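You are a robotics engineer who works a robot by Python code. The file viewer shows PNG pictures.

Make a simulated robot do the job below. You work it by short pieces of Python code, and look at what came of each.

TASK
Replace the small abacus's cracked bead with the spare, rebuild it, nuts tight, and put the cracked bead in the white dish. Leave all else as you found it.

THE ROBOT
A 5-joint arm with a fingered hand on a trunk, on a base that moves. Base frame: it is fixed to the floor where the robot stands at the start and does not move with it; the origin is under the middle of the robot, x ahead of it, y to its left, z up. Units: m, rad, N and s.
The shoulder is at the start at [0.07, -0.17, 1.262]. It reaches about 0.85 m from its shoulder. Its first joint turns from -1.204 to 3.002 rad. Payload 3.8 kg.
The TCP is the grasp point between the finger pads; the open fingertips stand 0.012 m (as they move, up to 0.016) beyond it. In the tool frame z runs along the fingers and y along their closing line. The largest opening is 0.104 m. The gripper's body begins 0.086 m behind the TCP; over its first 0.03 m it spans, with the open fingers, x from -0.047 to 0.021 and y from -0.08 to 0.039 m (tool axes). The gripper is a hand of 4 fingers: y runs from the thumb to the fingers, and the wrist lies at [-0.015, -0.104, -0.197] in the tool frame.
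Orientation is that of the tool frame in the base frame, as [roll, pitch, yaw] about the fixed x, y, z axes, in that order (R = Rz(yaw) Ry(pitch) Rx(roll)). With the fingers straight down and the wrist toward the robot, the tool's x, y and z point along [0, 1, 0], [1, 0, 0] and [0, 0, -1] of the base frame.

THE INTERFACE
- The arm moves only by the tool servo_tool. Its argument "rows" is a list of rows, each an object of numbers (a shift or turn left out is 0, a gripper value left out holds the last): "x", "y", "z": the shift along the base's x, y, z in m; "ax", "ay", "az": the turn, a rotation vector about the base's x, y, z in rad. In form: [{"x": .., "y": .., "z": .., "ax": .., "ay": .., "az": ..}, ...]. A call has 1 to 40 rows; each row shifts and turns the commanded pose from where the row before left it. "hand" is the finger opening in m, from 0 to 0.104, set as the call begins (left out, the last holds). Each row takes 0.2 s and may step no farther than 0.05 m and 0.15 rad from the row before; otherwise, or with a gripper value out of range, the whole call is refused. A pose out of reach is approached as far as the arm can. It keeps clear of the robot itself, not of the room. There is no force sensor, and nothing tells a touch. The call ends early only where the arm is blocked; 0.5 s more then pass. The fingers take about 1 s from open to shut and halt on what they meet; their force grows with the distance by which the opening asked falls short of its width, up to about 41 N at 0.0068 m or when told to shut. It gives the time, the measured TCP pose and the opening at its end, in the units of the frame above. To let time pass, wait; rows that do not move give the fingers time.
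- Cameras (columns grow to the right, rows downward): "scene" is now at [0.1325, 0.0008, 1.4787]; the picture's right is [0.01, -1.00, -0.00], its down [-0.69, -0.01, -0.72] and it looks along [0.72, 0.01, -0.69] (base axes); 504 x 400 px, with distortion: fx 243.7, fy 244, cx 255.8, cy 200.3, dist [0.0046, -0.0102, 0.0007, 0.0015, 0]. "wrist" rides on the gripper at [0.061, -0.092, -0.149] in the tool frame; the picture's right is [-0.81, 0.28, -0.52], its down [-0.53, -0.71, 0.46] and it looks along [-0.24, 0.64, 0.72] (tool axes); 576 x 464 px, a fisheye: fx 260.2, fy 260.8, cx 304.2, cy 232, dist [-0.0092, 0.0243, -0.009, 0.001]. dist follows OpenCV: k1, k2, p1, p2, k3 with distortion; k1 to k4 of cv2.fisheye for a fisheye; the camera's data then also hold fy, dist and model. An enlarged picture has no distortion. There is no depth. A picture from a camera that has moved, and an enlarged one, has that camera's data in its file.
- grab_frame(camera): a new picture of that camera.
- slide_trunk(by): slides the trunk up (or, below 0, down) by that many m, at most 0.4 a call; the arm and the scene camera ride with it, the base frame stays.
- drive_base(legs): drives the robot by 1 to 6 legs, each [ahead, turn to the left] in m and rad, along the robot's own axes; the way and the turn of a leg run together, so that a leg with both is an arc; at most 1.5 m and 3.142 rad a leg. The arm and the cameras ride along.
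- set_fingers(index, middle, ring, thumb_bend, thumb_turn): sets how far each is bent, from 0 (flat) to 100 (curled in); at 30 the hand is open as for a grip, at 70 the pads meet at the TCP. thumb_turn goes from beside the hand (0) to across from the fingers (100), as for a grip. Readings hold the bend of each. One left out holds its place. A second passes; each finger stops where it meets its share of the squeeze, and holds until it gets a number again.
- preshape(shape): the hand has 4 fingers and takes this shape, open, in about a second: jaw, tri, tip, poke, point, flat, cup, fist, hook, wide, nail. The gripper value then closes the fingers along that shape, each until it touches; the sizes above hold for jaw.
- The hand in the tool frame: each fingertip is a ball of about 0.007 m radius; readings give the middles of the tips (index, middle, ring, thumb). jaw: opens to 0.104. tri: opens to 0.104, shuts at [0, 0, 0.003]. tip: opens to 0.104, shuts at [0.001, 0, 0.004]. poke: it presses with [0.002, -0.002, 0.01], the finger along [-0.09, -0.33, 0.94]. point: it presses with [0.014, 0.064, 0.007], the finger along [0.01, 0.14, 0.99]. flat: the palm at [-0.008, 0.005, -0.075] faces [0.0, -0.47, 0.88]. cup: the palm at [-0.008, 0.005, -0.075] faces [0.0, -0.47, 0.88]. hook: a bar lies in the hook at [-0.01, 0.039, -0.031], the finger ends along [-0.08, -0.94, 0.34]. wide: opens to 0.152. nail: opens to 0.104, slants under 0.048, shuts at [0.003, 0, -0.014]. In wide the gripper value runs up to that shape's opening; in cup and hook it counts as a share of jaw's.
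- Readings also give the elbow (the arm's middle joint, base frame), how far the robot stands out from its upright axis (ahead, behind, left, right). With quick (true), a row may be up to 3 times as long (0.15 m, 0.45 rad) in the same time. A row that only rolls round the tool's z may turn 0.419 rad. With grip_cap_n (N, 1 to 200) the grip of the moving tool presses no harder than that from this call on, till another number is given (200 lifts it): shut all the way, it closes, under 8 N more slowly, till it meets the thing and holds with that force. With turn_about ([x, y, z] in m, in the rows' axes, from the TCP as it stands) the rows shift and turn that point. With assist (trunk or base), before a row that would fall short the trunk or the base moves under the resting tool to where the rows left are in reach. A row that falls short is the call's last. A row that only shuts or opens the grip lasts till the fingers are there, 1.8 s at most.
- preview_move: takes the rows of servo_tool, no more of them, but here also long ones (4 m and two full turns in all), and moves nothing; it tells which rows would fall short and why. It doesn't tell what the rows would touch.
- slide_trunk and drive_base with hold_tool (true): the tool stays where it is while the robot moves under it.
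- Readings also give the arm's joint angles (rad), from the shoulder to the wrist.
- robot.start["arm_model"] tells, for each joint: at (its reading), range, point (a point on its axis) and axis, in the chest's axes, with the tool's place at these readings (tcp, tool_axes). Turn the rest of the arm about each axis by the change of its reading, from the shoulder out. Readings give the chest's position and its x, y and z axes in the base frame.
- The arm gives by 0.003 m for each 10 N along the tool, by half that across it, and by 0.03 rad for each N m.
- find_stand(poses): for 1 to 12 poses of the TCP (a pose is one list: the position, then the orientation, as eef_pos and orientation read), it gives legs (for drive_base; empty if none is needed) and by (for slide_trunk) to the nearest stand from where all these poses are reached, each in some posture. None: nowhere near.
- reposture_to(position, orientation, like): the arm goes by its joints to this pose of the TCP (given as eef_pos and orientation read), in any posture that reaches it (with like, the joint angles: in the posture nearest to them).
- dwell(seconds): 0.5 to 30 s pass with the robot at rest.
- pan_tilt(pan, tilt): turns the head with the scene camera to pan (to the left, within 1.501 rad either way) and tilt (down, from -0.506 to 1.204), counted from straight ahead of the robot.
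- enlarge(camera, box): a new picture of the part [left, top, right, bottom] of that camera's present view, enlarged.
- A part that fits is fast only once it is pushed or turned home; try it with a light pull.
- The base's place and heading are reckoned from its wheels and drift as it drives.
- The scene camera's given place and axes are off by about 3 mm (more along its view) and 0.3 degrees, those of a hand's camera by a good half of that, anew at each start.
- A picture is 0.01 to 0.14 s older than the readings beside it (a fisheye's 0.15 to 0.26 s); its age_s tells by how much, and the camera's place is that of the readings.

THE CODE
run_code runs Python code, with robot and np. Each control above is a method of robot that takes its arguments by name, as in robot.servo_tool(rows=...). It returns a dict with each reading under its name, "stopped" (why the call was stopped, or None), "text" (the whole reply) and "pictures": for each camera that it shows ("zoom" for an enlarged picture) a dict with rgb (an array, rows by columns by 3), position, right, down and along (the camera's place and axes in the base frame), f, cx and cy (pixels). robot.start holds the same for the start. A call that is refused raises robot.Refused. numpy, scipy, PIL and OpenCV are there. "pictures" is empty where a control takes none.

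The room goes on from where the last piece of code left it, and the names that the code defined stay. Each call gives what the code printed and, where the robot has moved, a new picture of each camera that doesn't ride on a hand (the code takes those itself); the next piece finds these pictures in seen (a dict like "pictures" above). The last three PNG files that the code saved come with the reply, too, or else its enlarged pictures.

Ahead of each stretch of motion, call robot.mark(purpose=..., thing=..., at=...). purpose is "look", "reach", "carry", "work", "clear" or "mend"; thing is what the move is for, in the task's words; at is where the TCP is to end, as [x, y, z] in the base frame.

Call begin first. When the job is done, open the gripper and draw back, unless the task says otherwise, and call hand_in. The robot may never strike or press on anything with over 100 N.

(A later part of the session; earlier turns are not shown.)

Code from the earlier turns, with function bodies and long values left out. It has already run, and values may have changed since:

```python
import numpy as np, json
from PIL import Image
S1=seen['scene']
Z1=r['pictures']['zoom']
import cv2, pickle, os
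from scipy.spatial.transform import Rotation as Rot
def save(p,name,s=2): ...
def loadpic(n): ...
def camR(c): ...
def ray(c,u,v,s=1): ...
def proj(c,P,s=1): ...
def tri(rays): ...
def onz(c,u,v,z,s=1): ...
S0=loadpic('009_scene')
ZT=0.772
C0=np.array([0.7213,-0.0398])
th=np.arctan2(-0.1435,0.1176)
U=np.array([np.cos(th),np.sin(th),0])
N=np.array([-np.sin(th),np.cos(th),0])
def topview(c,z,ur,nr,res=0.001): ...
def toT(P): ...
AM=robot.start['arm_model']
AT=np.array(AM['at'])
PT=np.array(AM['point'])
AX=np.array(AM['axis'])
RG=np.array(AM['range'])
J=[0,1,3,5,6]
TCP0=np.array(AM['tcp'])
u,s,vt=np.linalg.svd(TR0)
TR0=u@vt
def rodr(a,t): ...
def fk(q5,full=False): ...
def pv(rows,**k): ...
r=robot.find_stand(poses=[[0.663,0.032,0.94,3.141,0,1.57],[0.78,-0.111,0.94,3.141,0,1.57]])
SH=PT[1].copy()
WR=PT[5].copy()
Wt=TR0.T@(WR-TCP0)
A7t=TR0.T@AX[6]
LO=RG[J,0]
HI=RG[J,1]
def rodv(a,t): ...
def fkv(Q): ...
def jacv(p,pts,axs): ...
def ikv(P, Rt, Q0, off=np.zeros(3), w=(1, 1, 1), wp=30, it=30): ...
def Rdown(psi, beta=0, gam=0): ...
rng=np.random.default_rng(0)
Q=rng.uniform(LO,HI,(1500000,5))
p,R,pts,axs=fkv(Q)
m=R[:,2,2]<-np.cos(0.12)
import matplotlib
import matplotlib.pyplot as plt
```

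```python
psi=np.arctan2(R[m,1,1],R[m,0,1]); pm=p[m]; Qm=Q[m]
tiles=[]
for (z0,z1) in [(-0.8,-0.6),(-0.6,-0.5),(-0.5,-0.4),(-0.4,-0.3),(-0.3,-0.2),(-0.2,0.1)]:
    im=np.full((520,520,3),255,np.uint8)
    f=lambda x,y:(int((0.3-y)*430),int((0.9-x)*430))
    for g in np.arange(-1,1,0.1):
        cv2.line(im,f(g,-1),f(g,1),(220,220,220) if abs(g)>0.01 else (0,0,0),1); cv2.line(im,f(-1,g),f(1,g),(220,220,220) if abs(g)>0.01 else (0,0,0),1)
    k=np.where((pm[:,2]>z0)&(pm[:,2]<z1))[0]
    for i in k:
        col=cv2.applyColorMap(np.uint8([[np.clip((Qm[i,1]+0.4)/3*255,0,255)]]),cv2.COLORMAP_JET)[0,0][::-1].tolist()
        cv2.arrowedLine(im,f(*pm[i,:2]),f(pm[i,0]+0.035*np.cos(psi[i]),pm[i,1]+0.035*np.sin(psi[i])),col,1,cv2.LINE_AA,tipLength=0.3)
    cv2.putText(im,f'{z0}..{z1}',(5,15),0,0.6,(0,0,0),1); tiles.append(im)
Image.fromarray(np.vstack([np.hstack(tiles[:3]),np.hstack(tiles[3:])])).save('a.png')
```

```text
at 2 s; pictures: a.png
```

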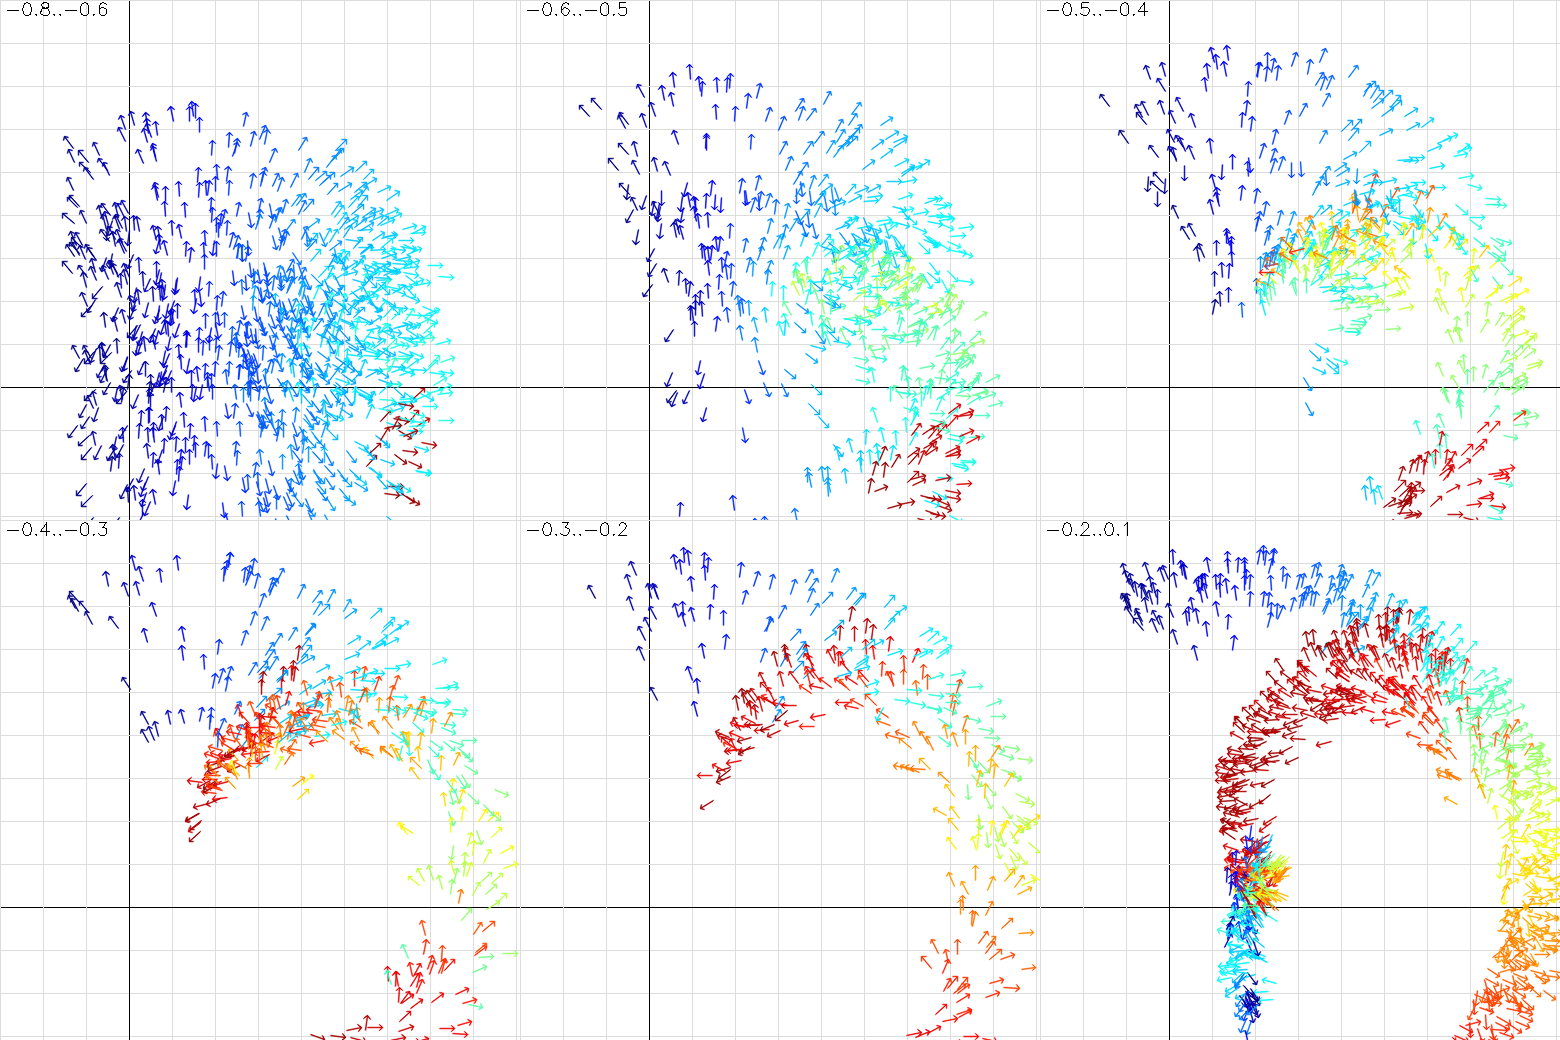

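```python
import time
def cons(P,R):
    # signed distance from the reachable set (m) for each of the two elbow branches, with joint values
    W=P+R@Wt; a7=R@A7t; v=W-SH
    n=np.cross(v,a7); n/=np.linalg.norm(n,axis=-1,keepdims=True)
    out=[]
    for sg in (1,-1):
        a4=sg*n
        # a4 = Ry(-q1)[0,-cos q2, ...]
        for s2 in (1,-1):
            q2=s2*np.arccos(np.clip(-a4[...,1],-1,1))
            s=np.sin(q2)
            # at q1=0: a4=(0,-cos q2, sin q2); upper arm d=(0,-sin q2,-cos q2)
            q1=np.arctan2(-a4[...,0]*s2,a4[...,2]*s2)
            a2=np.stack([-np.cos(q1),0*q1,-np.sin(q1)],-1)
            d=np.stack([np.cos(q2)*np.sin(q1),-np.sin(q2),-np.cos(q2)*np.cos(q1)],-1)
            E=SH+0.3395*d-0.0297*a2
            fa=W-E; L=np.linalg.norm(fa,axis=-1)
            q4=np.arctan2(-(fa*a2).sum(-1),(fa*d).sum(-1))+np.arctan2(0.0296,0.2835)
            q46=np.arctan2(-(a7*a2).sum(-1),(a7*d).sum(-1))
            q6=(q46-q4+np.pi)%(2*np.pi)-np.pi
            xt=R[...,:,0]
            q7=np.arctan2((np.cross(-a4,xt)*a7).sum(-1),(-a4*xt).sum(-1))
            out.append((L-np.hypot(0.0296,0.2835),np.stack([q1,q2,q4,q6,q7],-1)))
    return out
pp,RR=fk(AT[J]); 
for e,q in cons(pp,RR): print(e,q)
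t=time.time()
xs=np.arange(0.1,0.75,0.025); ys=np.arange(-0.75,0.0,0.025); zs=np.arange(-0.54,-0.15,0.04)
G=np.array(np.meshgrid(xs,ys,zs,indexing='ij')).reshape(3,-1).T
psis=np.radians(np.arange(-180,180,10))
tilts=[(b,g) for b in np.radians([-15,-10,-5,0,5,10,15]) for g in np.radians([-4,0,4])]
OK=np.zeros((len(G),len(psis),4),bool)
for i,ps in enumerate(psis):
    mn=np.full((len(G),4),9.); mx=-mn.copy()
    for b,g in tilts:
        Rr=np.tile(Rdown(ps,b,g),(len(G),1,1))
        for k,(e,q) in enumerate(cons(G,Rr)):
            ok=((q>LO+0.05)&(q<HI-0.05)).all(1)
            mn[ok,k]=np.minimum(mn[ok,k],e[ok]); mx[ok,k]=np.maximum(mx[ok,k],e[ok])
    OK[:,i]=(mn<0)&(mx>0)
def run(o):
    best=0;c=0;e=0
    for i,v in enumerate(np.r_[o,o]):
        c=c+1 if v else 0
        if c>best: best=c;e=i
    return min(best,len(o)),e%len(o)
res=np.array([[run(OK[i,:,k]) for k in range(4)] for i in range(len(G))])
L=res[:,:,0].max(1).reshape(len(xs),len(ys),len(zs))
for k,z in enumerate(zs[:8]):
    print('z',round(z,2),'   y:',' '.join(f'{int(round(-y*100)):2d}' for y in ys[::-1]))
    for i in range(len(xs))[::-1]:
        if L[i,:,k].max()>=7: print(f'   x {xs[i]:.3f}   ',' '.join(f'{v:2d}' if v else ' .' for v in L[i,::-1,k]))
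print(time.time()-t)
```

```text
1  .  .  1  2  3  5  5  5  5  6  6  6  6  8 10 14 13 10  9  7  7  6  6  6  1
   x 0.400     .  .  1  .  .  .  1  1  1  3  5  4  5  5  6  6  7  8  9  9  9 13 12 10  9  7  6  7  6  4
   x 0.375     .  .  .  .  .  .  1  1  1  1  3  2  5  5  6  6  8  9  9  8  7  7 12 10  9  8  7  7  6  6
   x 0.350     .  .  .  .  .  .  1  1  1  2  3  2  4  5  5  7  9  9  9  9  8  8  3  8  8  8  7  7  6  6
   x 0.325     .  .  2  .  1  .  1  1  3  4  5  5  6  6 11 11 13 13 12 12  5  9  8  7  8  7  7  7  6  7
   x 0.300     .  .  1  1  2  1  2  3  3  5  6  6  7 11 14  9  9  9  6  7  6  6  6  6  6  6  7  6  5  6
   x 0.275     .  .  .  1  1  1  2  3  5  5  5  7 11 11  7  8  8  8  3  6  5  6  6  6  6  6  6  8  6  5
   x 0.250     .  .  .  2  2  1  2  4  4  5  6  8  4  2  7  9  9  8  1  2  4  5  6  6  6  6  6  7  7  5
   x 0.225     .  .  .  1  1  .  2  4  5  5  6  .  .  .  6  8  8  7  1  .  1  3  5  6  6  5  5  6  7  4
   x 0.200     .  .  .  .  1  .  3  4  5  4  .  .  .  .  4  7  7  3  1  .  .  1  3  6  6  6  6  6  6  7
   x 0.175     .  .  .  .  .  .  .  .  1  .  .  .  .  .  5  7  7  2  1  .  .  .  2  4  5  6  6  6  6  7
   x 0.150     .  .  .  .  .  .  .  .  .  .  .  .  .  1  5  7  6  1  .  .  .  .  .  3  5  6  6  5  6  6
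z -0.42    y:  2  5  7 10 12 15 17 20 22 25 27 30 32 35 37 40 42 45 47 50 52 55 57 60 62 65 68 70 72 75
   x 0.500     2  3  3  3  2  .  2  2  2  4  4  5  5  5  6  5  6  5  6  6  6  7  6  6  6  6  6  5  1  .
   x 0.475     1  3  4  2  2  .  1  1  2  4  4  5  6  5  6  6  6  6  6  6  7  6  7  6  6  6  6  5  5  .
   x 0.450     .  2  4  3  2  .  1  1  2  3  5  5  5  5  5  6  6  7  7  8  8  7  7  7  7  6  6  6  7  3
   x 0.425     .  2  2  2  1  .  1  1  1  3  5  5  5  6  5  6  6  7  8  7  7 13 11  9  8  7  7  6  6  6
   x 0.400     .  .  1  1  .  .  .  1  1  3  5  5  5  6  6  7  7  7  8  9  8  6 12 11  9  8  7  6  6  7
   x 0.375     .  .  1  .  .  .  1  .  1  1  5  5  5  6  6 10 12 13  6  7  6  6  6 10  9  8  8  7  6  6
   x 0.350     .  .  .  .  .  .  1  .  .  1  3  5  5 13 15  8  7  6  7  7  7  7  6  6  8  8  7  7  6  6
   x 0.325     .  .  .  .  .  .  .  .  1  1  4  7 14  8  7  8  6  4  6  6  6  6  6  6  6  7  7  7  7  5
   x 0.300     .  .  .  .  .  .  .  .  .  1  7 13  8  7  7  7  7  1  2  2  4  6  6  6  6  5  6  6  6  6
   x 0.275     .  .  .  .  .  .  .  .  .  5 10  7  7  6  7  7  8  .  .  .  1  3  6  6  6  6  6  6  6  6
   x 0.250     .  .  .  .  .  .  .  .  2  7  3  .  .  6  7  6  3  .  .  .  .  1  2  6  6  6  6  5  6  6
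   x 0.225     .  .  .  .  .  .  .  .  2  .  .  .  .  1  6  7  3  .  .  .  .  .  2  4  6  7  6  6  6  6
   x 0.200     .  .  .  .  .  .  .  .  .  .  .  .  .  .  .  7  1  .  .  .  .  .  .  1  5  6  6  6  6  6
z -0.38    y:  2  5  7 10 12 15 17 20 22 25 27 30 32 35 37 40 42 45 47 50 52 55 57 60 62 65 68 70 72 75
   x 0.475     .  3  5  3  2  .  1  3  3  4  5  5  5  6  5  6  6  6  6  6  7  7  6  7  7  6  6  6  6  2
   x 0.450     .  5  5  3  .  .  1  3  5  3  5  6  5  6  6  6  7  7  7  6  6  7  7  7  7  7  6  6  6  6
   x 0.425     .  2  2  2  .  .  .  2  2  3  5  6  5  5  8 11  7  6  6  6  6  6  6  9  8  7  6  6  6  6
   x 0.400     .  1  1  1  .  .  .  .  4  3  5  6  6 13  9  9  8  7  7  6  6  6  5  7  9  8  7  6  6  6
   x 0.375     .  .  .  .  .  .  .  .  .  1  1 12 17  8  8  7  7  7  7  7  7  6  6  6  6  8  7  6  6  6
   x 0.350     .  .  .  .  .  .  .  .  .  . 14  8  7  6  5  5  2  3  5  6  7  7  6  6  6  8  7  6  6  6
   x 0.325     .  .  .  .  .  .  .  .  . 13  6  5  6  6  5  2  .  .  1  2  4  6  7  6  6  7  6  6  6  6
   x 0.300     .  .  .  .  .  .  .  .  6  5  1  .  .  1  5  1  .  .  .  .  1  3  6  6  7  6  6  6  6  6
   x 0.250     .  .  .  .  .  .  .  7  .  .  .  .  .  .  .  .  .  .  .  .  .  .  .  3  6  6  6  6  6  6
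z -0.34    y:  2  5  7 10 12 15 17 20 22 25 27 30 32 35 37 40 42 45 47 50 52 55 57 60 62 65 68 70 72 75
   x 0.500     2  4  5  3  2  .  1  4  3  4  5  5  5  6  6  6  6  5  6  6  6  6  6  6  6  6  5  5  7  3
   x 0.475     2  4  4  2  1  1  .  2  5  4  5  5  6  6  6  6  6  6  6  6  6  6  6  7  6  6  5  6  6  6
   x 0.450     1  2  3  1  1  .  .  1  3  2  5  6  7  6  6  7  7  6  6  6  5  6  6  6  7  7  6  6  5  6
   x 0.425     .  1  2  1  1  .  .  .  1  2  4  8 10 11  9  9  9  9  8  7  6  6  6  5  6  7  7  6  5  6
   x 0.400     .  .  1  1  .  .  .  .  .  3 12 18  9  8  8  7  7  8  7  8  8  7  7  6  5  8  7  6  6  6
   x 0.375     .  .  .  .  .  .  .  .  . 12 10  6  4  3  3  2  2  3  4  6  6  7  7  7  7  6  8  7  7  6
   x 0.350     .  .  .  .  .  .  .  .  5  8  5  3  .  1  .  .  .  .  1  2  3  6  6  7  7  6  7  7  7  6
   x 0.325     .  .  .  .  .  .  .  .  8  4  .  .  .  .  .  .  .  .  .  .  1  2  4  6  7  6  6  7  7  6
   x 0.300     .  .  .  .  .  .  .  8  3  .  .  .  .  .  .  .  .  .  .  .  .  .  1  3  7  7  7  7  7  5
   x 0.250     .  .  .  .  .  .  8  1  .  .  .  .  .  .  .  .  .  .  .  .  .  .  .  .  2  6  7  6  6  6
   x 0.225     .  .  .  .  .  .  4  .  .  .  .  .  .  .  .  .  .  .  .  .  .  .  .  .  1  3  5  7  6  6
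   x 0.175     .  .  .  .  .  .  .  .  .  .  .  .  .  .  .  .  .  .  .  .  .  .  .  .  .  2  5  6  7  6
   x 0.100     .  .  .  .  .  .  .  .  .  .  .  .  .  .  .  .  .  .  .  .  .  .  .  .  .  .  2  6  7  6
z -0.3    y:  2  5  7 10 12 15 17 20 22 25 27 30 32 35 37 40 42 45 47 50 52 55 57 60 62 65 68 70 72 75
   x 0.475     2  1  2  1  1  .  1  1  1  1  5  5  6  6  7  7  7  7  6  7  6  6  5  5  6  6  5  5  6  6
   x 0.450     .  1  1  2  1  .  .  .  1  4  7  7  8 11 10 10  9 10  8  7  7  7  6  6  6  6  6  6  6  6
   x 0.425     .  .  1  .  .  .  .  .  .  7  9 10 10  9  8  8  8  8  8  8  8  7  6  6  6  6  7  6  6  6
   x 0.400     .  .  .  .  .  .  .  .  4 10  9  7  5  4  4  3  3  4  4  6  7  8  7  6  6  6  6  6  6  6
   x 0.375     .  .  .  .  .  .  .  .  8  8  4  2  .  .  .  .  .  .  .  3  4  7  7  8  6  6  6  7  6  6
   x 0.350     .  .  .  .  .  .  .  6  8  3  .  .  .  .  .  .  .  .  .  .  .  3  6  7  7  7  6  6  6  6
   x 0.325     .  .  .  .  .  .  2  8  3  .  .  .  .  .  .  .  .  .  .  .  .  .  2  6  6  7  6  6  6  6
   x 0.300     .  .  .  .  .  .  7  3  .  .  .  .  .  .  .  .  .  .  .  .  .  .  .  2  6  7  7  6  6  6
   x 0.275     .  .  .  .  .  .  4  .  .  .  .  .  .  .  .  .  .  .  .  .  .  .  .  .  3  6  6  7  6  6
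   x 0.150     .  .  .  .  .  .  .  .  .  .  .  .  .  .  .  .  .  .  .  .  .  .  .  .  .  .  2  6  7  6
z -0.26    y:  2  5  7 10 12 15 17 20 22 25 27 30 32 35 37 40 42 45 47 50 52 55 57 60 62 65 68 70 72 75
   x 0.500     .  .  .  .  .  .  .  1  1  1  4  5  5  6  6  7  7  6  6  6  6  6  5  6  6  6  5  5  6  6
   x 0.475     .  .  .  .  .  .  .  .  .  3  4  6  6  7 11 10 10  8  7  6  6  6  6  6  6  6  5  5  6  6
   x 0.450     .  .  .  .  .  .  .  .  4  4  6  9 10 10  9  9  9  8  9  8  8  7  6  6  6  6  5  6  6  6
   x 0.425     .  .  .  .  .  .  .  1  4  6  9  8  5  5  4  4  4  4  6  7  8  8  7  6  6  6  6  6  6  6
   x 0.400     .  .  .  .  .  .  .  1  7  7  5  3  .  .  .  .  .  .  2  3  5  7  8  7  6  6  5  6  6  6
   x 0.375     .  .  .  .  .  .  .  5  7  4  .  .  .  .  .  .  .  .  .  .  1  4  7  7  7  7  6  6  6  6
   x 0.350     .  .  .  .  .  .  5  7  3  .  .  .  .  .  .  .  .  .  .  .  .  1  3  6  7  7  6  6  5  6
   x 0.325     .  .  .  .  .  .  6  4  .  .  .  .  .  .  .  .  .  .  .  .  .  .  .  2  6  6  7  6  6  6
   x 0.300     .  .  .  .  .  .  5  .  .  .  .  .  .  .  .  .  .  .  .  .  .  .  .  1  3  6  7  6  6  6
   x 0.250     .  .  .  .  .  .  .  .  .  .  .  .  .  .  .  .  .  .  .  .  .  .  .  .  .  2  6  7  6  6
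   x 0.225     .  .  .  .  .  .  .  .  .  .  .  .  .  .  .  .  .  .  .  .  .  .  .  .  .  1  4  6  7  6
   x 0.200     .  .  .  .  .  .  .  .  .  .  .  .  .  .  .  .  .  .  .  .  .  .  .  .  .  .  3  6  7  6
   x 0.175     .  .  .  .  .  .  .  .  .  .  .  .  .  .  .  .  .  .  .  .  .  .  .  .  .  .  2  6  7  6
   x 0.150     .  .  .  .  .  .  .  .  .  .  .  .  .  .  .  .  .  .  .  .  .  .  .  .  .  .  1  5  7  6
   x 0.125     .  .  .  .  .  .  .  .  .  .  .  .  .  .  .  .  .  .  .  .  .  .  .  .  .  .  1  5  7  6
17.665449380874634
at 2 s; pictures: none, as the robot has not moved
```

```python
for e,q in cons(pp,RR): print(e,q)
for k,z in enumerate(zs[:3]):
    print('z',round(z,2),'   y:',' '.join(f'{int(round(-y*100)):2d}' for y in ys[::-1]))
    for i in range(len(xs))[::-1]:
        if L[i,:,k].max()>=8: print(f'   x {xs[i]:.3f}   ',' '.join(f'{v:2d}' if v else ' .' for v in L[i,::-1,k]))
def pvs(rows):
    try:
        r=robot.preview_move(rows=rows); print(rows[-1],'->',r['text'].split('\n')[0][:230])
    except robot.Refused as e: print('REF',e)
for z in [0.003,0.006,0.01,0.02,0.04,-0.01,-0.02,-0.04]: pvs([{'z':z}])
for a in [0.02,0.05,0.08]: pvs([{'az':a}]); pvs([{'ay':a}])
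```

```text
-0.0001406104302561495 [-0.9247  2.1102  1.9106 -0.3397  2.11  ]
0.4137287874013977 [ 2.2169 -2.1102 -2.5353  0.9646  2.11  ]
0.05789710875069537 [ 2.2169  1.0314 -1.662   0.0911 -1.0316]
0.38715011649838077 [-0.9247 -1.0314  2.8209 -1.2502 -1.0316]
z -0.54    y:  2  5  7 10 12 15 17 20 22 25 27 30 32 35 37 40 42 45 47 50 52 55 57 60 62 65 68 70 72 75
   x 0.425     1  .  .  .  1  .  .  1  1  2  1  1  2  3  5  5  6  5  6  6  7  8  7  7  6  6  6  1  .  .
   x 0.400     .  .  .  .  1  1  .  1  1  2  1  2  2  4  2  5  5  6  7  7 15 12 10  8  8  8  6  3  .  .
   x 0.375     .  1  .  1  1  1  .  1  1  2  1  3  5  3  2  5  5  6  8 15 16 14 13 11  9  8  7  6  2  .
   x 0.350     .  .  2  3  1  1  .  1  3  2  4  5  5  6  5  5  6  7 13 13 16 15 13 12 10  8  7  6  5  .
   x 0.325     .  1  1  3  1  1  2  1  3  5  4  5  5  6  6  5  6 12 13 13 12 12 14 11  9  8  7  6  6  1
   x 0.300     .  1  1  3  1  1  2  3  5  5  5  5  5  5  6  7  7 12 12 12 11 10  3  5  7  7  6  6  6  2
   x 0.275     .  .  2  3  2  1  2  4  4  5  5  5  5  6  6  7 11 11 11 11 10  8  9  4  3  5  5  5  5  2
   x 0.250     .  .  3  4  2  1  2  4  4  4  5  5  5  6  6  6 10 10 11 10 11 10 10  9  8  2  5  5  5  2
   x 0.225     .  .  1  4  2  1  2  4  4  4  5  5  5  5  5  6  8 10  9 11 11 11 11 10  9  8  2  1  2  2
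   x 0.200     .  .  1  3  5  1  3  4  5  5  5  4  5  5  5  6  7  9  8  7  6  6  5 11 11  9  8  3  .  .
   x 0.175     .  .  .  2  5  1  3  4  4  4  4  5  4  5  5  6  8  8  7  7  5  5  6  6  8 11 10  8  2  .
   x 0.150     .  .  .  1  2  1  2  3  4  3  5  1  2  5  5  6  8  8  7  6  5  6  5  5  6 11 10  9  7  .
   x 0.125     .  .  .  1  1  .  .  1  .  .  1  2  3  5  6  6  6  7  6  6  4  5  6  6  5  5  9  9  8  2
   x 0.100     .  .  .  1  1  .  .  .  1  .  1  2  2  5  6  5  6  7  6  3  3  5  6  5  5  5  8 11  8  3
z -0.5    y:  2  5  7 10 12 15 17 20 22 25 27 30 32 35 37 40 42 45 47 50 52 55 57 60 62 65 68 70 72 75
   x 0.425     .  .  .  .  .  .  1  1  1  4  1  3  3  5  5  6  6  6  6  7 14 10  8  8  7  7  6  5  2  .
   x 0.400     .  .  .  .  .  .  1  1  1  2  1  3  2  5  5  6  6  7 13 16 15 13 12 10  9  7  6  7  5  1
   x 0.375     .  .  1  .  .  1  .  1  1  2  2  3  4  3  5  5  6 12 12 12 15 14 13 11 10  9  8  7  6  2
   x 0.350     .  .  1  1  1  1  2  1  1  2  4  5  5  5  5  5  7 12 11 12 10 11 12 11  9  8  7  7  6  5
   x 0.325     .  .  .  1  2  1  2  1  3  2  5  5  5  6  6  7 10 10 11 11  9  3  1  6  7  8  7  7  6  5
   x 0.300     .  .  .  1  2  1  2  1  5  5  5  6  6  7  8  9 10 11 11 11 10 10  9  7  2  6  6  6  6  5
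   x 0.275     .  .  .  1  2  1  2  4  5  5  5  5  5  7  9 11 11 12 12 12 11 11 10 10  9  4  5  6  5  6
   x 0.250     .  .  .  3  2  1  2  4  4  4  5  5  6  7  9  9  9  9  9  6  6  6  6 11 11  9  8  5  5  5
   x 0.225     .  .  .  1  3  1  3  4  5  5  5  5  5  4  2  7  9  9  8  6  5  6  6  6  5  7  9  7  2  1
   x 0.200     .  .  .  1  5  1  3  5  4  4  5  5  .  1  3  6  8  8  7  2  4  5  6  6  6  6  8  9  8  .
   x 0.175     .  .  .  1  3  1  2  3  4  4  1  .  1  1  5  7  7  8  7  2  1  5  6  5  5  5  5  7  8  3
   x 0.150     .  .  .  .  1  .  .  2  1  .  .  .  1  1  5  7  8  7  3  2  1  2  5  6  6  6  6  6  8  7
   x 0.125     .  .  .  .  .  .  .  .  .  .  .  .  .  4  6  7  6  4  3  .  1  1  4  5  6  6  6  6  6  9
   x 0.100     .  .  .  .  .  .  .  .  .  .  .  .  .  3  5  6  6  5  1  .  .  .  2  6  6  6  6  6  6  9
z -0.46    y:  2  5  7 10 12 15 17 20 22 25 27 30 32 35 37 40 42 45 47 50 52 55 57 60 62 65 68 70 72 75
   x 0.425     1  .  1  1  1  .  .  1  2  3  5  5  5  5  6  6  6  6  8 10 14 13 10  9  7  7  6  6  6  1
   x 0.400     .  .  1  .  .  .  1  1  1  3  5  4  5  5  6  6  7  8  9  9  9 13 12 10  9  7  6  7  6  4
   x 0.375     .  .  .  .  .  .  1  1  1  1  3  2  5  5  6  6  8  9  9  8  7  7 12 10  9  8  7  7  6  6
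   x 0.350     .  .  .  .  .  .  1  1  1  2  3  2  4  5  5  7  9  9  9  9  8  8  3  8  8  8  7  7  6  6
   x 0.325     .  .  2  .  1  .  1  1  3  4  5  5  6  6 11 11 13 13 12 12  5  9  8  7  8  7  7  7  6  7
   x 0.300     .  .  1  1  2  1  2  3  3  5  6  6  7 11 14  9  9  9  6  7  6  6  6  6  6  6  7  6  5  6
   x 0.275     .  .  .  1  1  1  2  3  5  5  5  7 11 11  7  8  8  8  3  6  5  6  6  6  6  6  6  8  6  5
   x 0.250     .  .  .  2  2  1  2  4  4  5  6  8  4  2  7  9  9  8  1  2  4  5  6  6  6  6  6  7  7  5
   x 0.225     .  .  .  1  1  .  2  4  5  5  6  .  .  .  6  8  8  7  1  .  1  3  5  6  6  5  5  6  7  4
{'z': 0.003} -> every row is in reach
{'z': 0.006} -> would fall short: row 1 (row 1: the arm can't take that pose from this posture; short by 0.005 m and 0.0 rad; no clear posture reaches the last pose from here; it does with the base 0.2 m ahead and 0.0 to the left and the trunk mo
{'z': 0.01} -> would fall short: row 1 (row 1: the arm can't take that pose from this posture; short by 0.01 m and 0.0 rad; no clear posture reaches the last pose from here; it does with the tool turned by [-0.367, -0.367, 0.0] rad about the bas
{'z': 0.02} -> would fall short: row 1 (row 1: the arm can't take that pose from this posture; short by 0.02 m and 0.0 rad; no clear posture reaches the last pose from here; it does with the tool turned by [0.262, 0.0, 0.0] rad about the base ax
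{'z': 0.04} -> would fall short: row 1 (row 1: the arm can't take that pose from this posture; short by 0.04 m and 0.0 rad; no clear posture reaches the last pose from here; it does with the tool turned by [-0.192, -0.192, 0.0] rad about the bas
{'z': -0.01} -> would fall short: row 1 (row 1: the arm can't take that pose from this posture; short by 0.009 m and 0.0 rad; no clear posture reaches the last pose from here; it does with the tool turned by [-0.367, -0.367, 0.0] rad about the ba
{'z': -0.02} -> would fall short: row 1 (row 1: the arm can't take that pose from this posture; short by 0.018 m and 0.0 rad; no clear posture reaches the last pose from here; it does with the tool turned by [-0.367, -0.367, 0.0] rad about the ba
{'z': -0.04} -> would fall short: row 1 (row 1: the arm can't take that pose from this posture; short by 0.038 m and 0.0 rad; no clear posture reaches the last pose from here; with assist the robot looks for a place from which the rows are in rea
{'az': 0.02} -> every row is in reach
{'ay': 0.02} -> every row is in reach
{'az': 0.05} -> every row is in reach
{'ay': 0.05} -> every row is in reach
{'az': 0.08} -> every row is in reach
{'ay': 0.08} -> would fall short: row 1 (row 1: the arm can't take that pose from this posture; short by 0.001 m and 0.07 rad; no clear posture reaches the last pose from here; it does with the tool turned by [0.0, -0.524, 0.0] rad about the base
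at 2 s; pictures: scene
```

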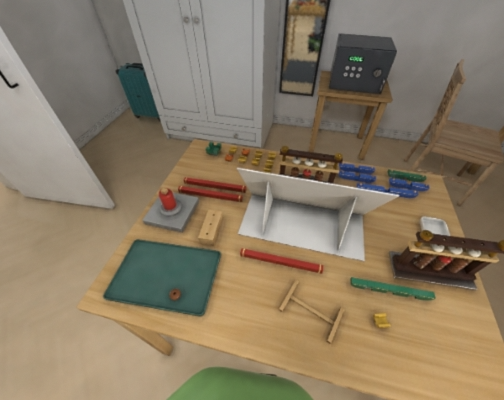

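```python
r=robot.enlarge(camera='wrist',box=[0,280,200,464]); ZB=r['pictures']['zoom']; save(ZB,'a.png',1.5)
print({a:(b if a!='rgb' else b.shape) for a,b in ZB.items()})
r=robot.enlarge(camera='scene',box=[150,275,200,315]); ZS=r['pictures']['zoom']; save(ZS,'b.png',2)
r=robot.enlarge(camera='scene',box=[270,0,345,100]); save(r['pictures']['zoom'],'c.png',2)
```

```text
{'position': array([ 0.3773, -0.328 ,  1.0539]), 'right': array([ 0.2763, -0.8116,  0.5147]), 'down': array([-0.7138, -0.532 , -0.4555]), 'along': array([ 0.6435, -0.2416, -0.7263]), 'f': 295.8, 'cx': 634.1, 'cy': -58.4, 'age_s': 0.187, 'rgb': (576, 576, 3)}
at 2 s; pictures: a.png, b.png, c.png
```

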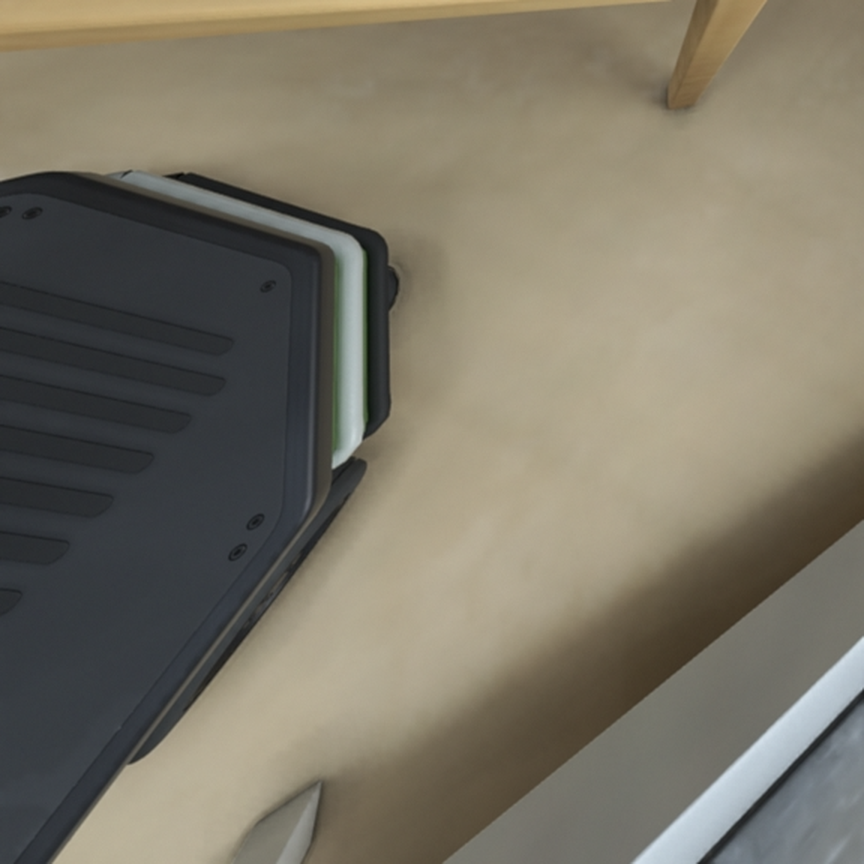

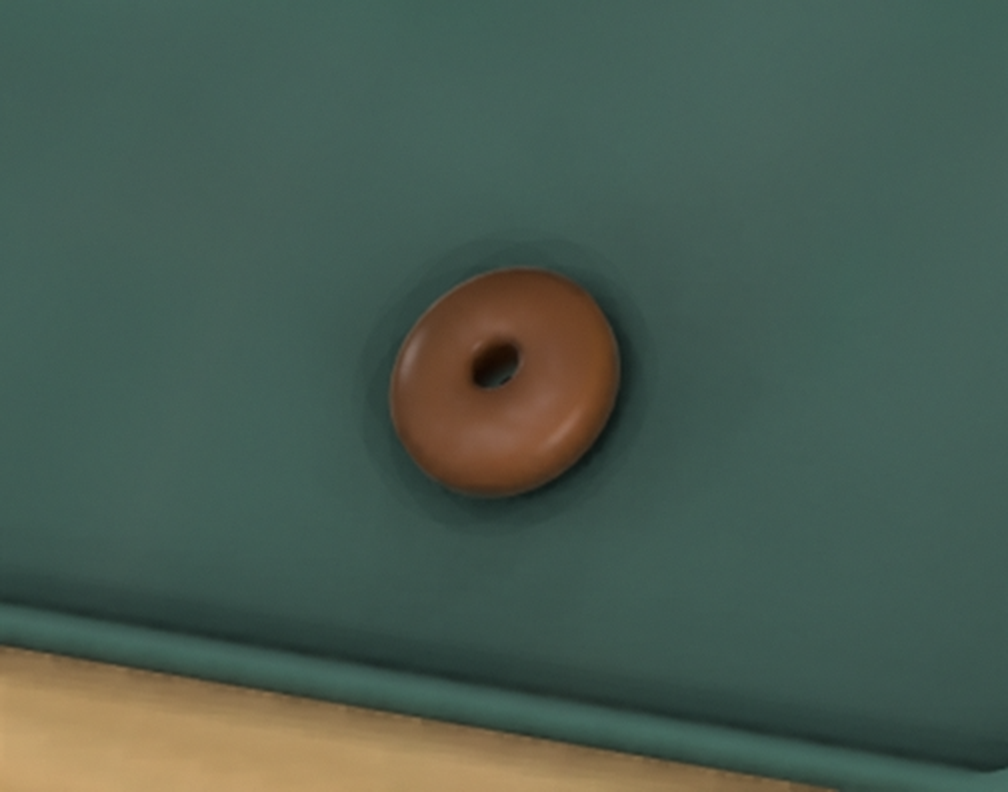

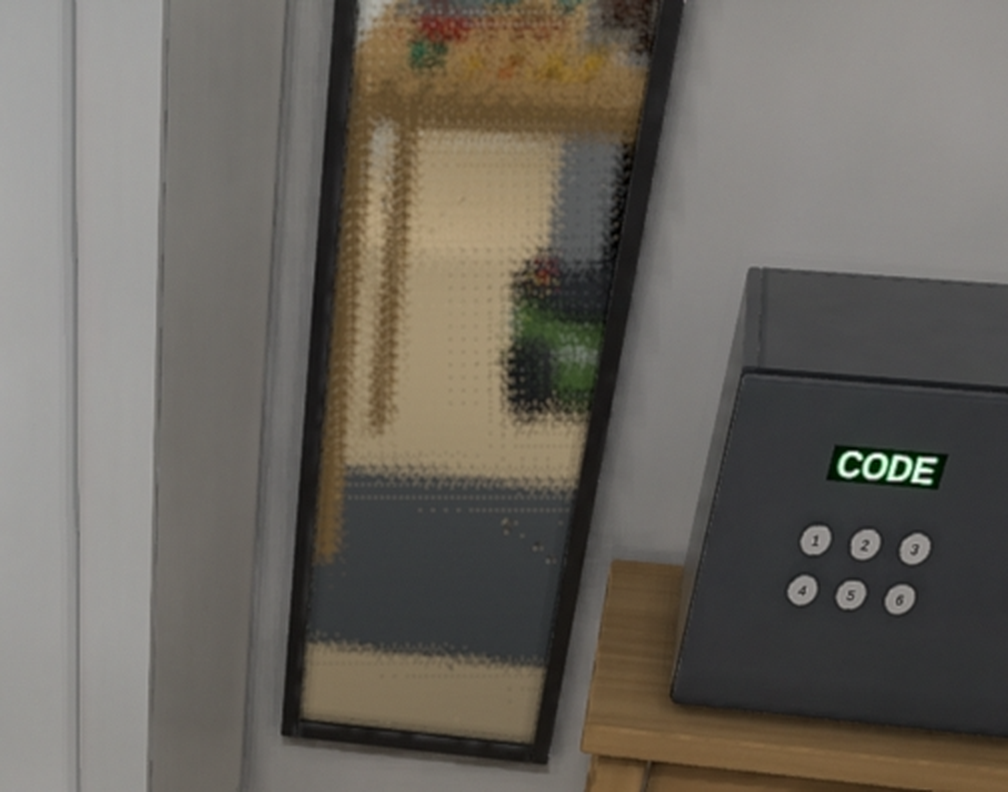

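```python
W0=loadpic('008_wrist')
def grid(im,ur,nr,res,step=0.2):
    for x in np.arange(np.ceil(ur[0]/step)*step,ur[1],step):
        i=int((x-ur[0])/res); cv2.line(im,(i,0),(i,im.shape[0]),(255,255,255),1); cv2.putText(im,f'{x:.1f}',(i+2,12),0,0.45,(255,255,0),1)
    for y in np.arange(np.ceil(nr[0]/step)*step,nr[1],step):
        j=int((nr[1]-y)/res); cv2.line(im,(0,j),(im.shape[1],j),(255,255,255),1); cv2.putText(im,f'{y:.1f}',(2,j-2),0,0.45,(255,255,0),1)
    return im
def tv(c,z,ur,nr,res,step=0.2):
    us=np.arange(ur[0],ur[1],res); ns=np.arange(nr[1],nr[0],-res)
    uu,nn=np.meshgrid(us,ns)
    P=np.array([C0[0],C0[1],z])+uu.reshape(-1,1)*U+nn.reshape(-1,1)*N
    px=proj(c,P).astype(np.float32)
    if c.get('model')!='fisheye':
        X=(P-c['position'])@camR(c).T; px[(X[:,2]<0.05)|(np.hypot(X[:,0],X[:,1])>1.5*X[:,2])&(c.get('model')=='radial')]=-10
    im=cv2.remap(c['rgb'],px[:,0].reshape(uu.shape),px[:,1].reshape(uu.shape),cv2.INTER_CUBIC)
    return grid(im,ur,nr,res,step)
Image.fromarray(tv(W0,0,(-1.2,1.8),(-1.8,1.0),0.0025)).save('a.png')
Image.fromarray(tv(S0,0,(-1.2,1.8),(-1.8,1.0),0.0025)).save('b.png')
for px in [(52,172),(322,247),(330,490),(130,763)]: print(toT(onz(ZB,*px,0.3,1.5)),onz(ZB,*px,0.3,1.5),onz(ZB,*px,0.1,1.5))
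```

```text
[-0.3864 -0.2879  0.3   ] [0.2537 0.0766 0.3   ] [0.2209 0.1839 0.1   ]
[-0.236  -0.4064  0.3   ] [ 0.2573 -0.1149  0.3   ] [ 0.2255 -0.0583  0.1   ]
[-0.2106 -0.5934  0.3   ] [ 0.1288 -0.253   0.3   ] [ 0.0629 -0.2331  0.1   ]
[-0.2817 -0.6859  0.3   ] [ 0.0122 -0.2567  0.3   ] [-0.0847 -0.2378  0.1   ]
at 2 s; pictures: a.png, b.png
```

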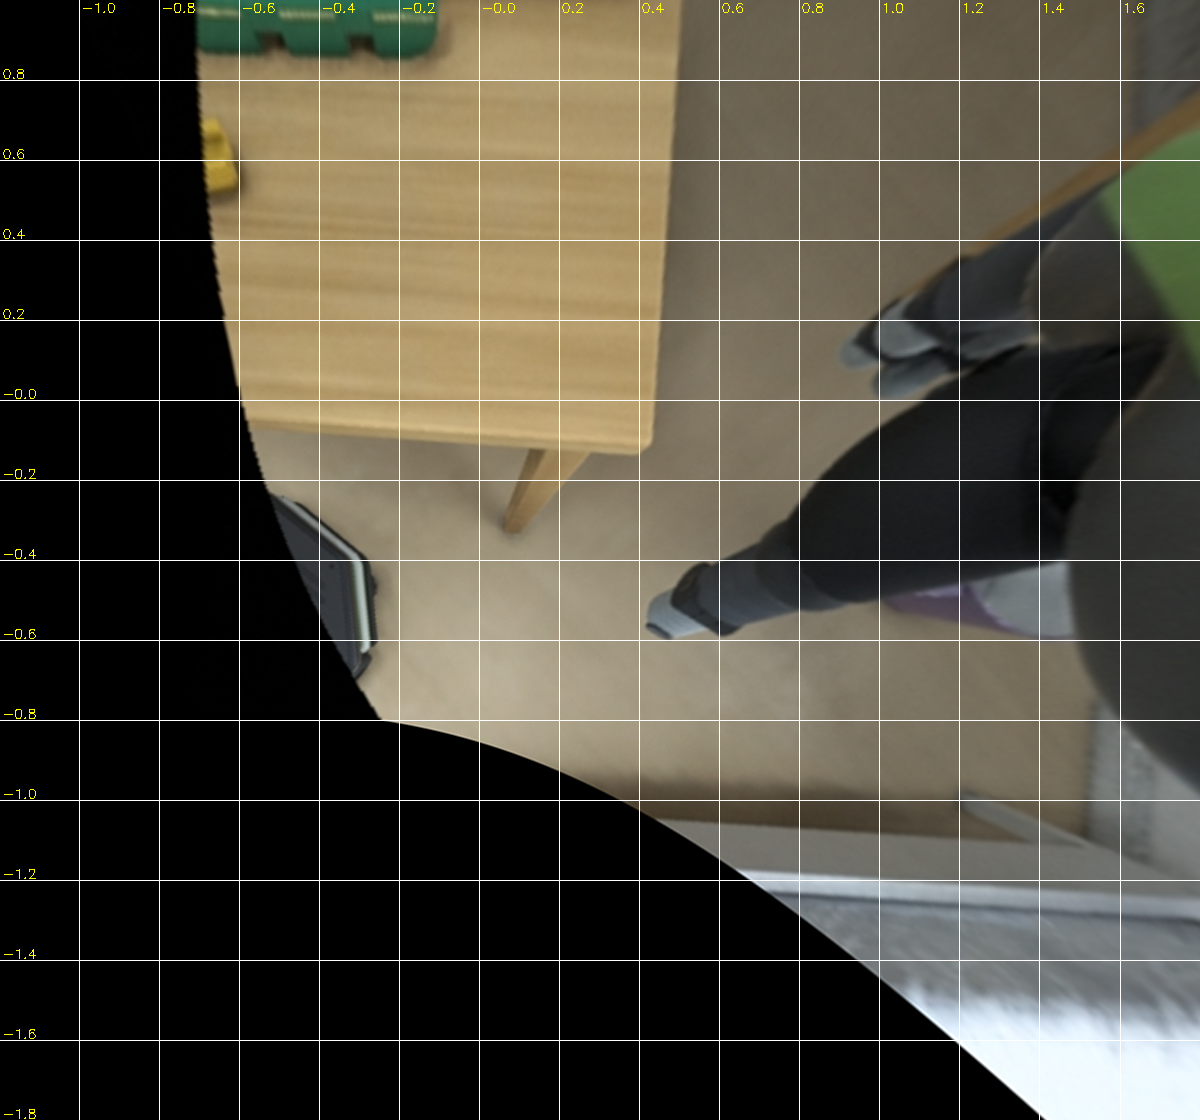

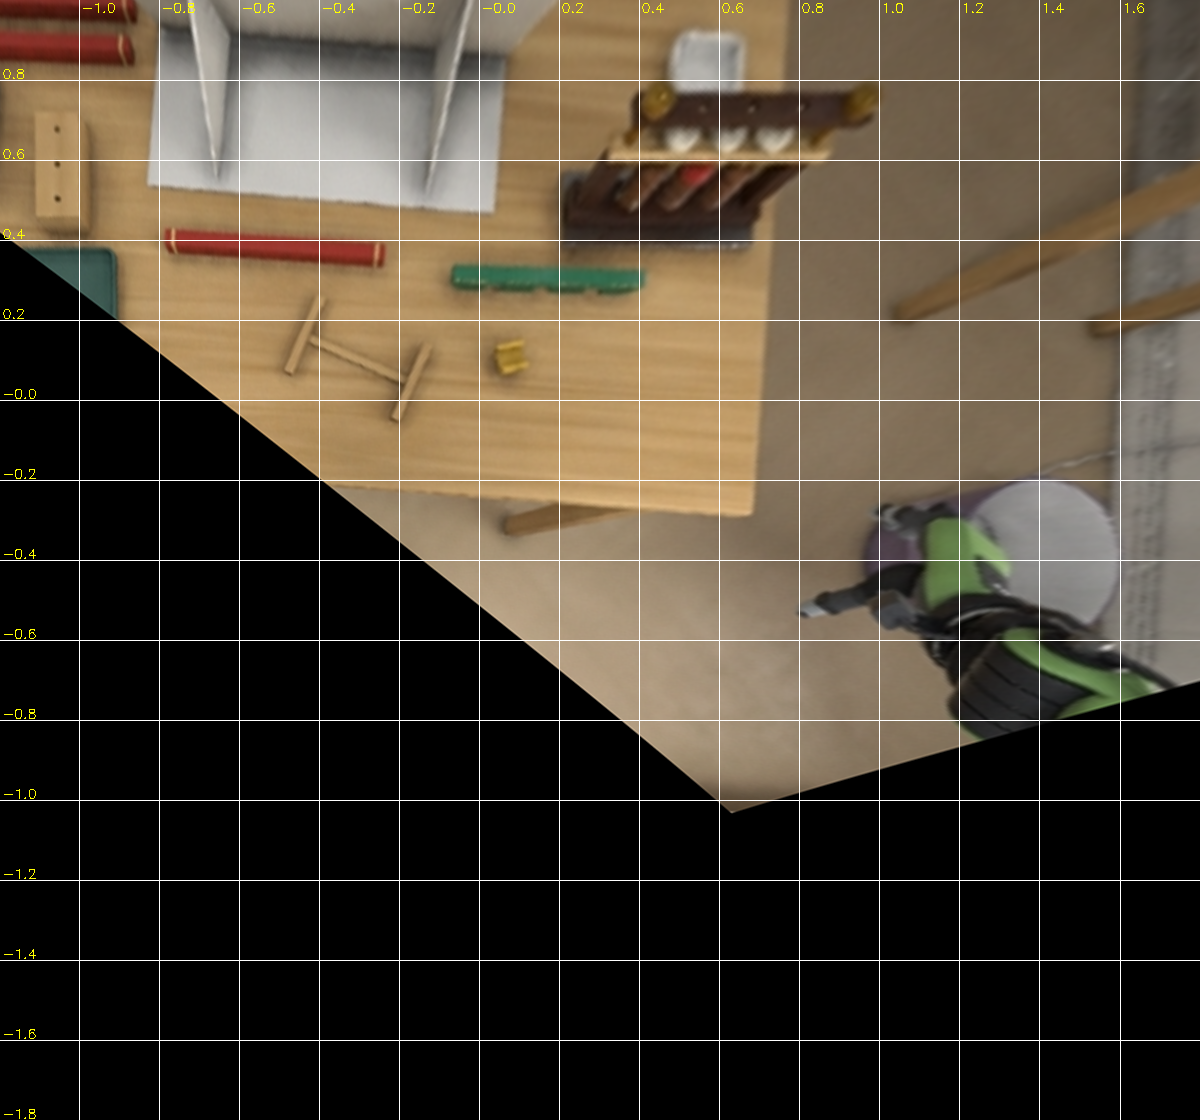

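```python
robot.mark(purpose='look',thing='room for the base',at=[0.4709,-0.3889,0.9034])
r=robot.pan_tilt(pan=1.5,tilt=1.2)
S2=robot.grab_frame(camera='scene')['pictures']['scene']
save(S2,'a.png',2.5)
print(S2['position'])
print(toT(onz(ZB,320,783,0,1.5)))
```

```text
[0.0541 0.0553 1.4479]
[-0.2766 -0.8842  0.    ]
at 3 s; pictures: scene, a.png
```

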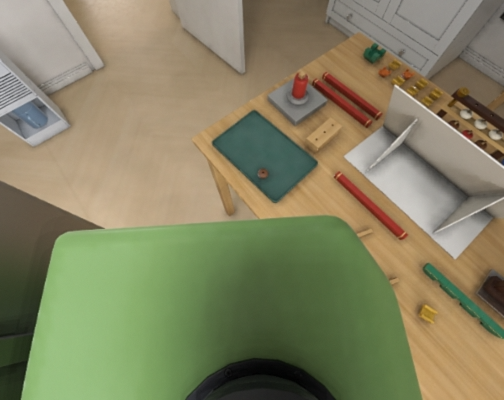

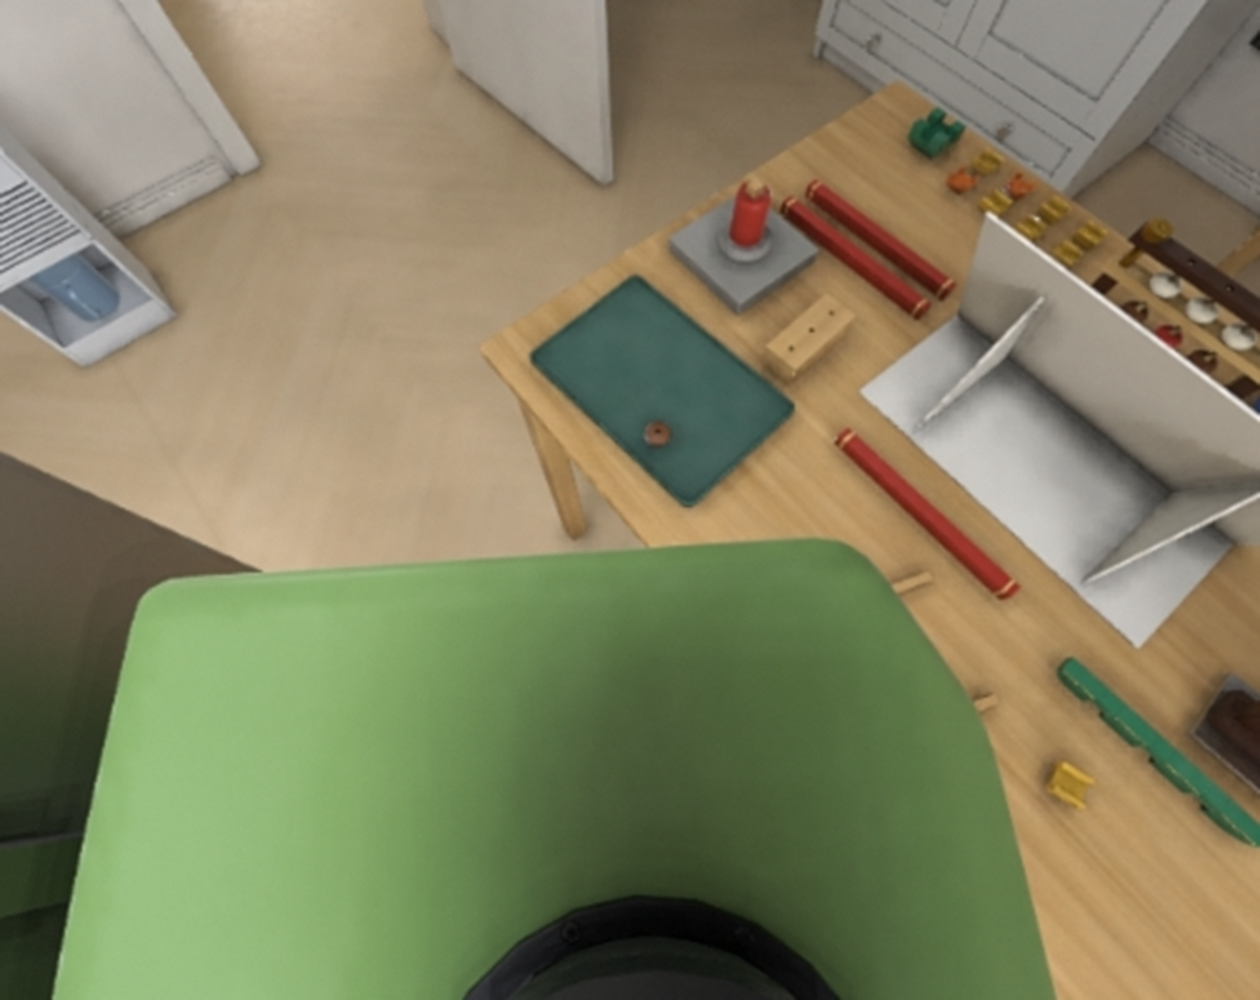

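```python
r=robot.pan_tilt(pan=-1.5,tilt=1.0)
S3=robot.grab_frame(camera='scene')['pictures']['scene']
save(S3,'a.png',2.5)
print(S3['position'])
```

```text
[ 0.055  -0.07    1.4606]
at 6 s; pictures: scene, a.png
```

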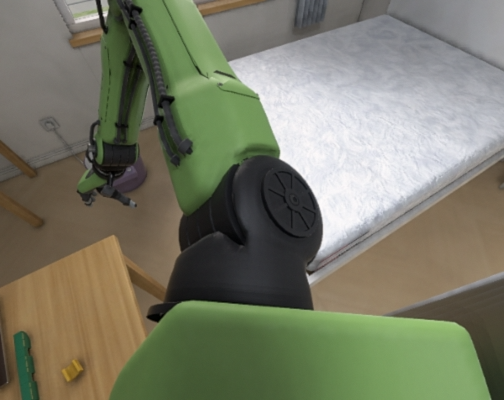

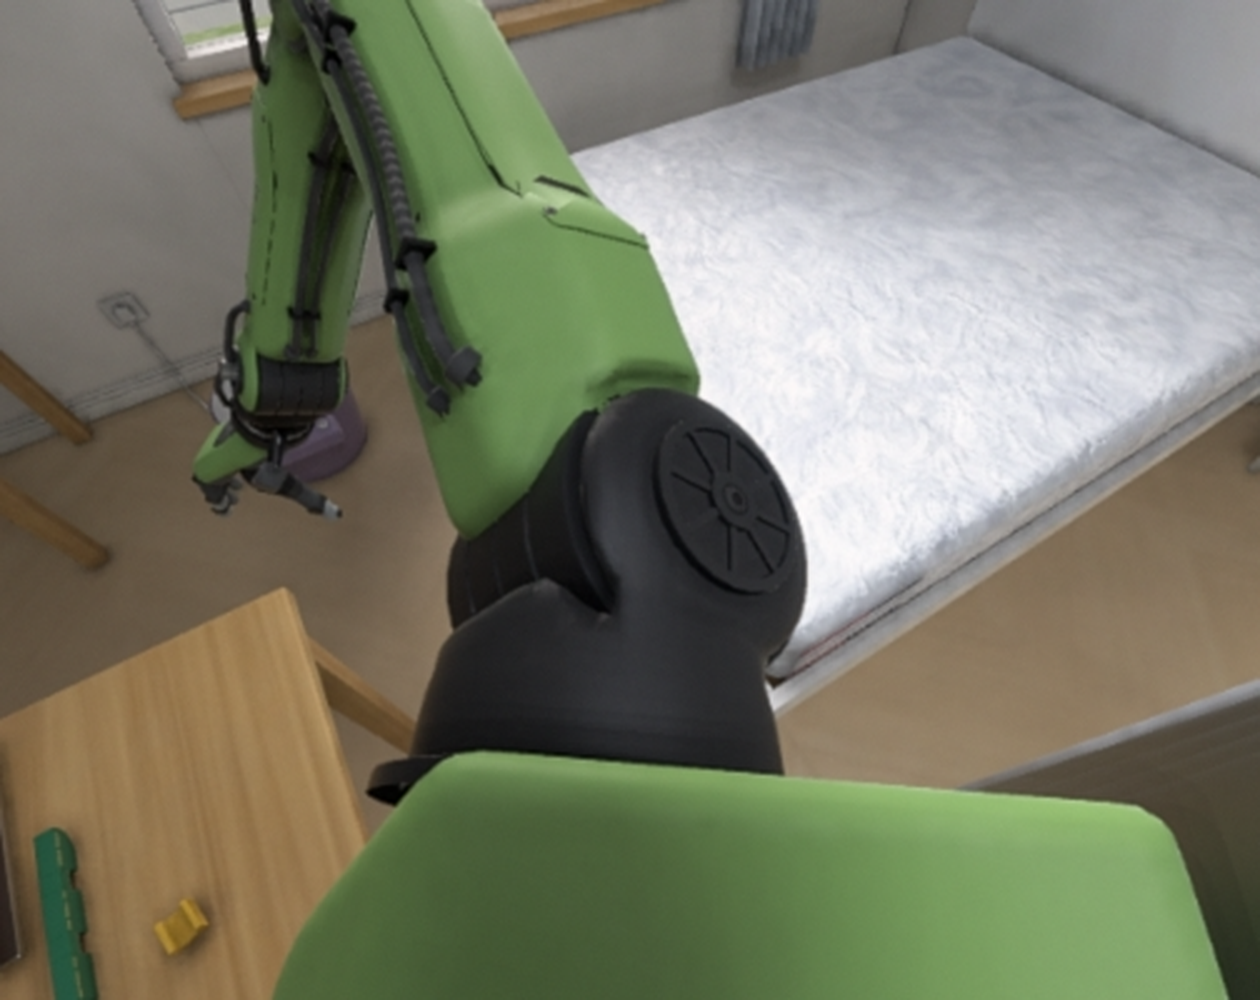

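```python
for z in (0.3,0.36,0.42):
    print(z,'corner',toT(onz(S3,772,712,z,2.5)),toT(onz(S3,1260,392,z,2.5)),'foot board top',toT(onz(ZB,635,863,z,1.5)),toT(onz(ZB,863,637,z,1.5)))
for z in (0.15,0.2,0.25): print(z,toT(onz(ZB,445,863,z,1.5)),toT(onz(ZB,863,520,z,1.5)))
print('far leg',toT(onz(S3,1250,468,0,2.5)))
print('table corner',toT(onz(S3,286,589,0.77,2.5)),toT(onz(S0,1116,846,0.77,3)),toT(onz(W0,471,536,0.77,2)))
print('mast',[ (ray(S3,*px,2.5)) for px in [(960,790),(1260,685)]])
print('legs',toT(onz(S2,575,535,0,2.5)),toT(onz(S0,945,1062,0,3)))
```

```text
0.3 corner [-0.3079 -0.8974  0.3   ] [-0.4352 -2.46    0.3   ] foot board top [-0.0191 -0.9391  0.3   ] [ 0.1812 -0.9508  0.3   ]
0.36 corner [-0.3126 -0.8787  0.36  ] [-0.4333 -2.3605  0.36  ] foot board top [-0.0172 -0.9001  0.36  ] [ 0.1672 -0.9109  0.36  ]
0.42 corner [-0.3173 -0.8599  0.42  ] [-0.4314 -2.2609  0.42  ] foot board top [-0.0152 -0.861   0.42  ] [ 0.1531 -0.8709  0.42  ]
0.15 [-0.1568 -0.9292  0.15  ] [ 0.2405 -0.9546  0.15  ]
0.2 [-0.1478 -0.9026  0.2   ] [ 0.2275 -0.9266  0.2   ]
0.25 [-0.1389 -0.876   0.25  ] [ 0.2144 -0.8986  0.25  ]
far leg [-0.5772 -2.6198  0.    ]
table corner [ 0.1122 -0.3595  0.77  ] [ 0.1118 -0.36    0.77  ] [ 0.1175 -0.3569  0.77  ]
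mast [(array([ 0.055 , -0.07  ,  1.4606]), array([-0.4182, -0.1479, -0.8962])), (array([ 0.055 , -0.07  ,  1.4606]), array([-0.683 , -0.2458, -0.6878]))]
legs [-0.9513 -0.249   0.    ] [ 0.0723 -0.3291  0.    ]
at 6 s; pictures: none, as the robot has not moved
```

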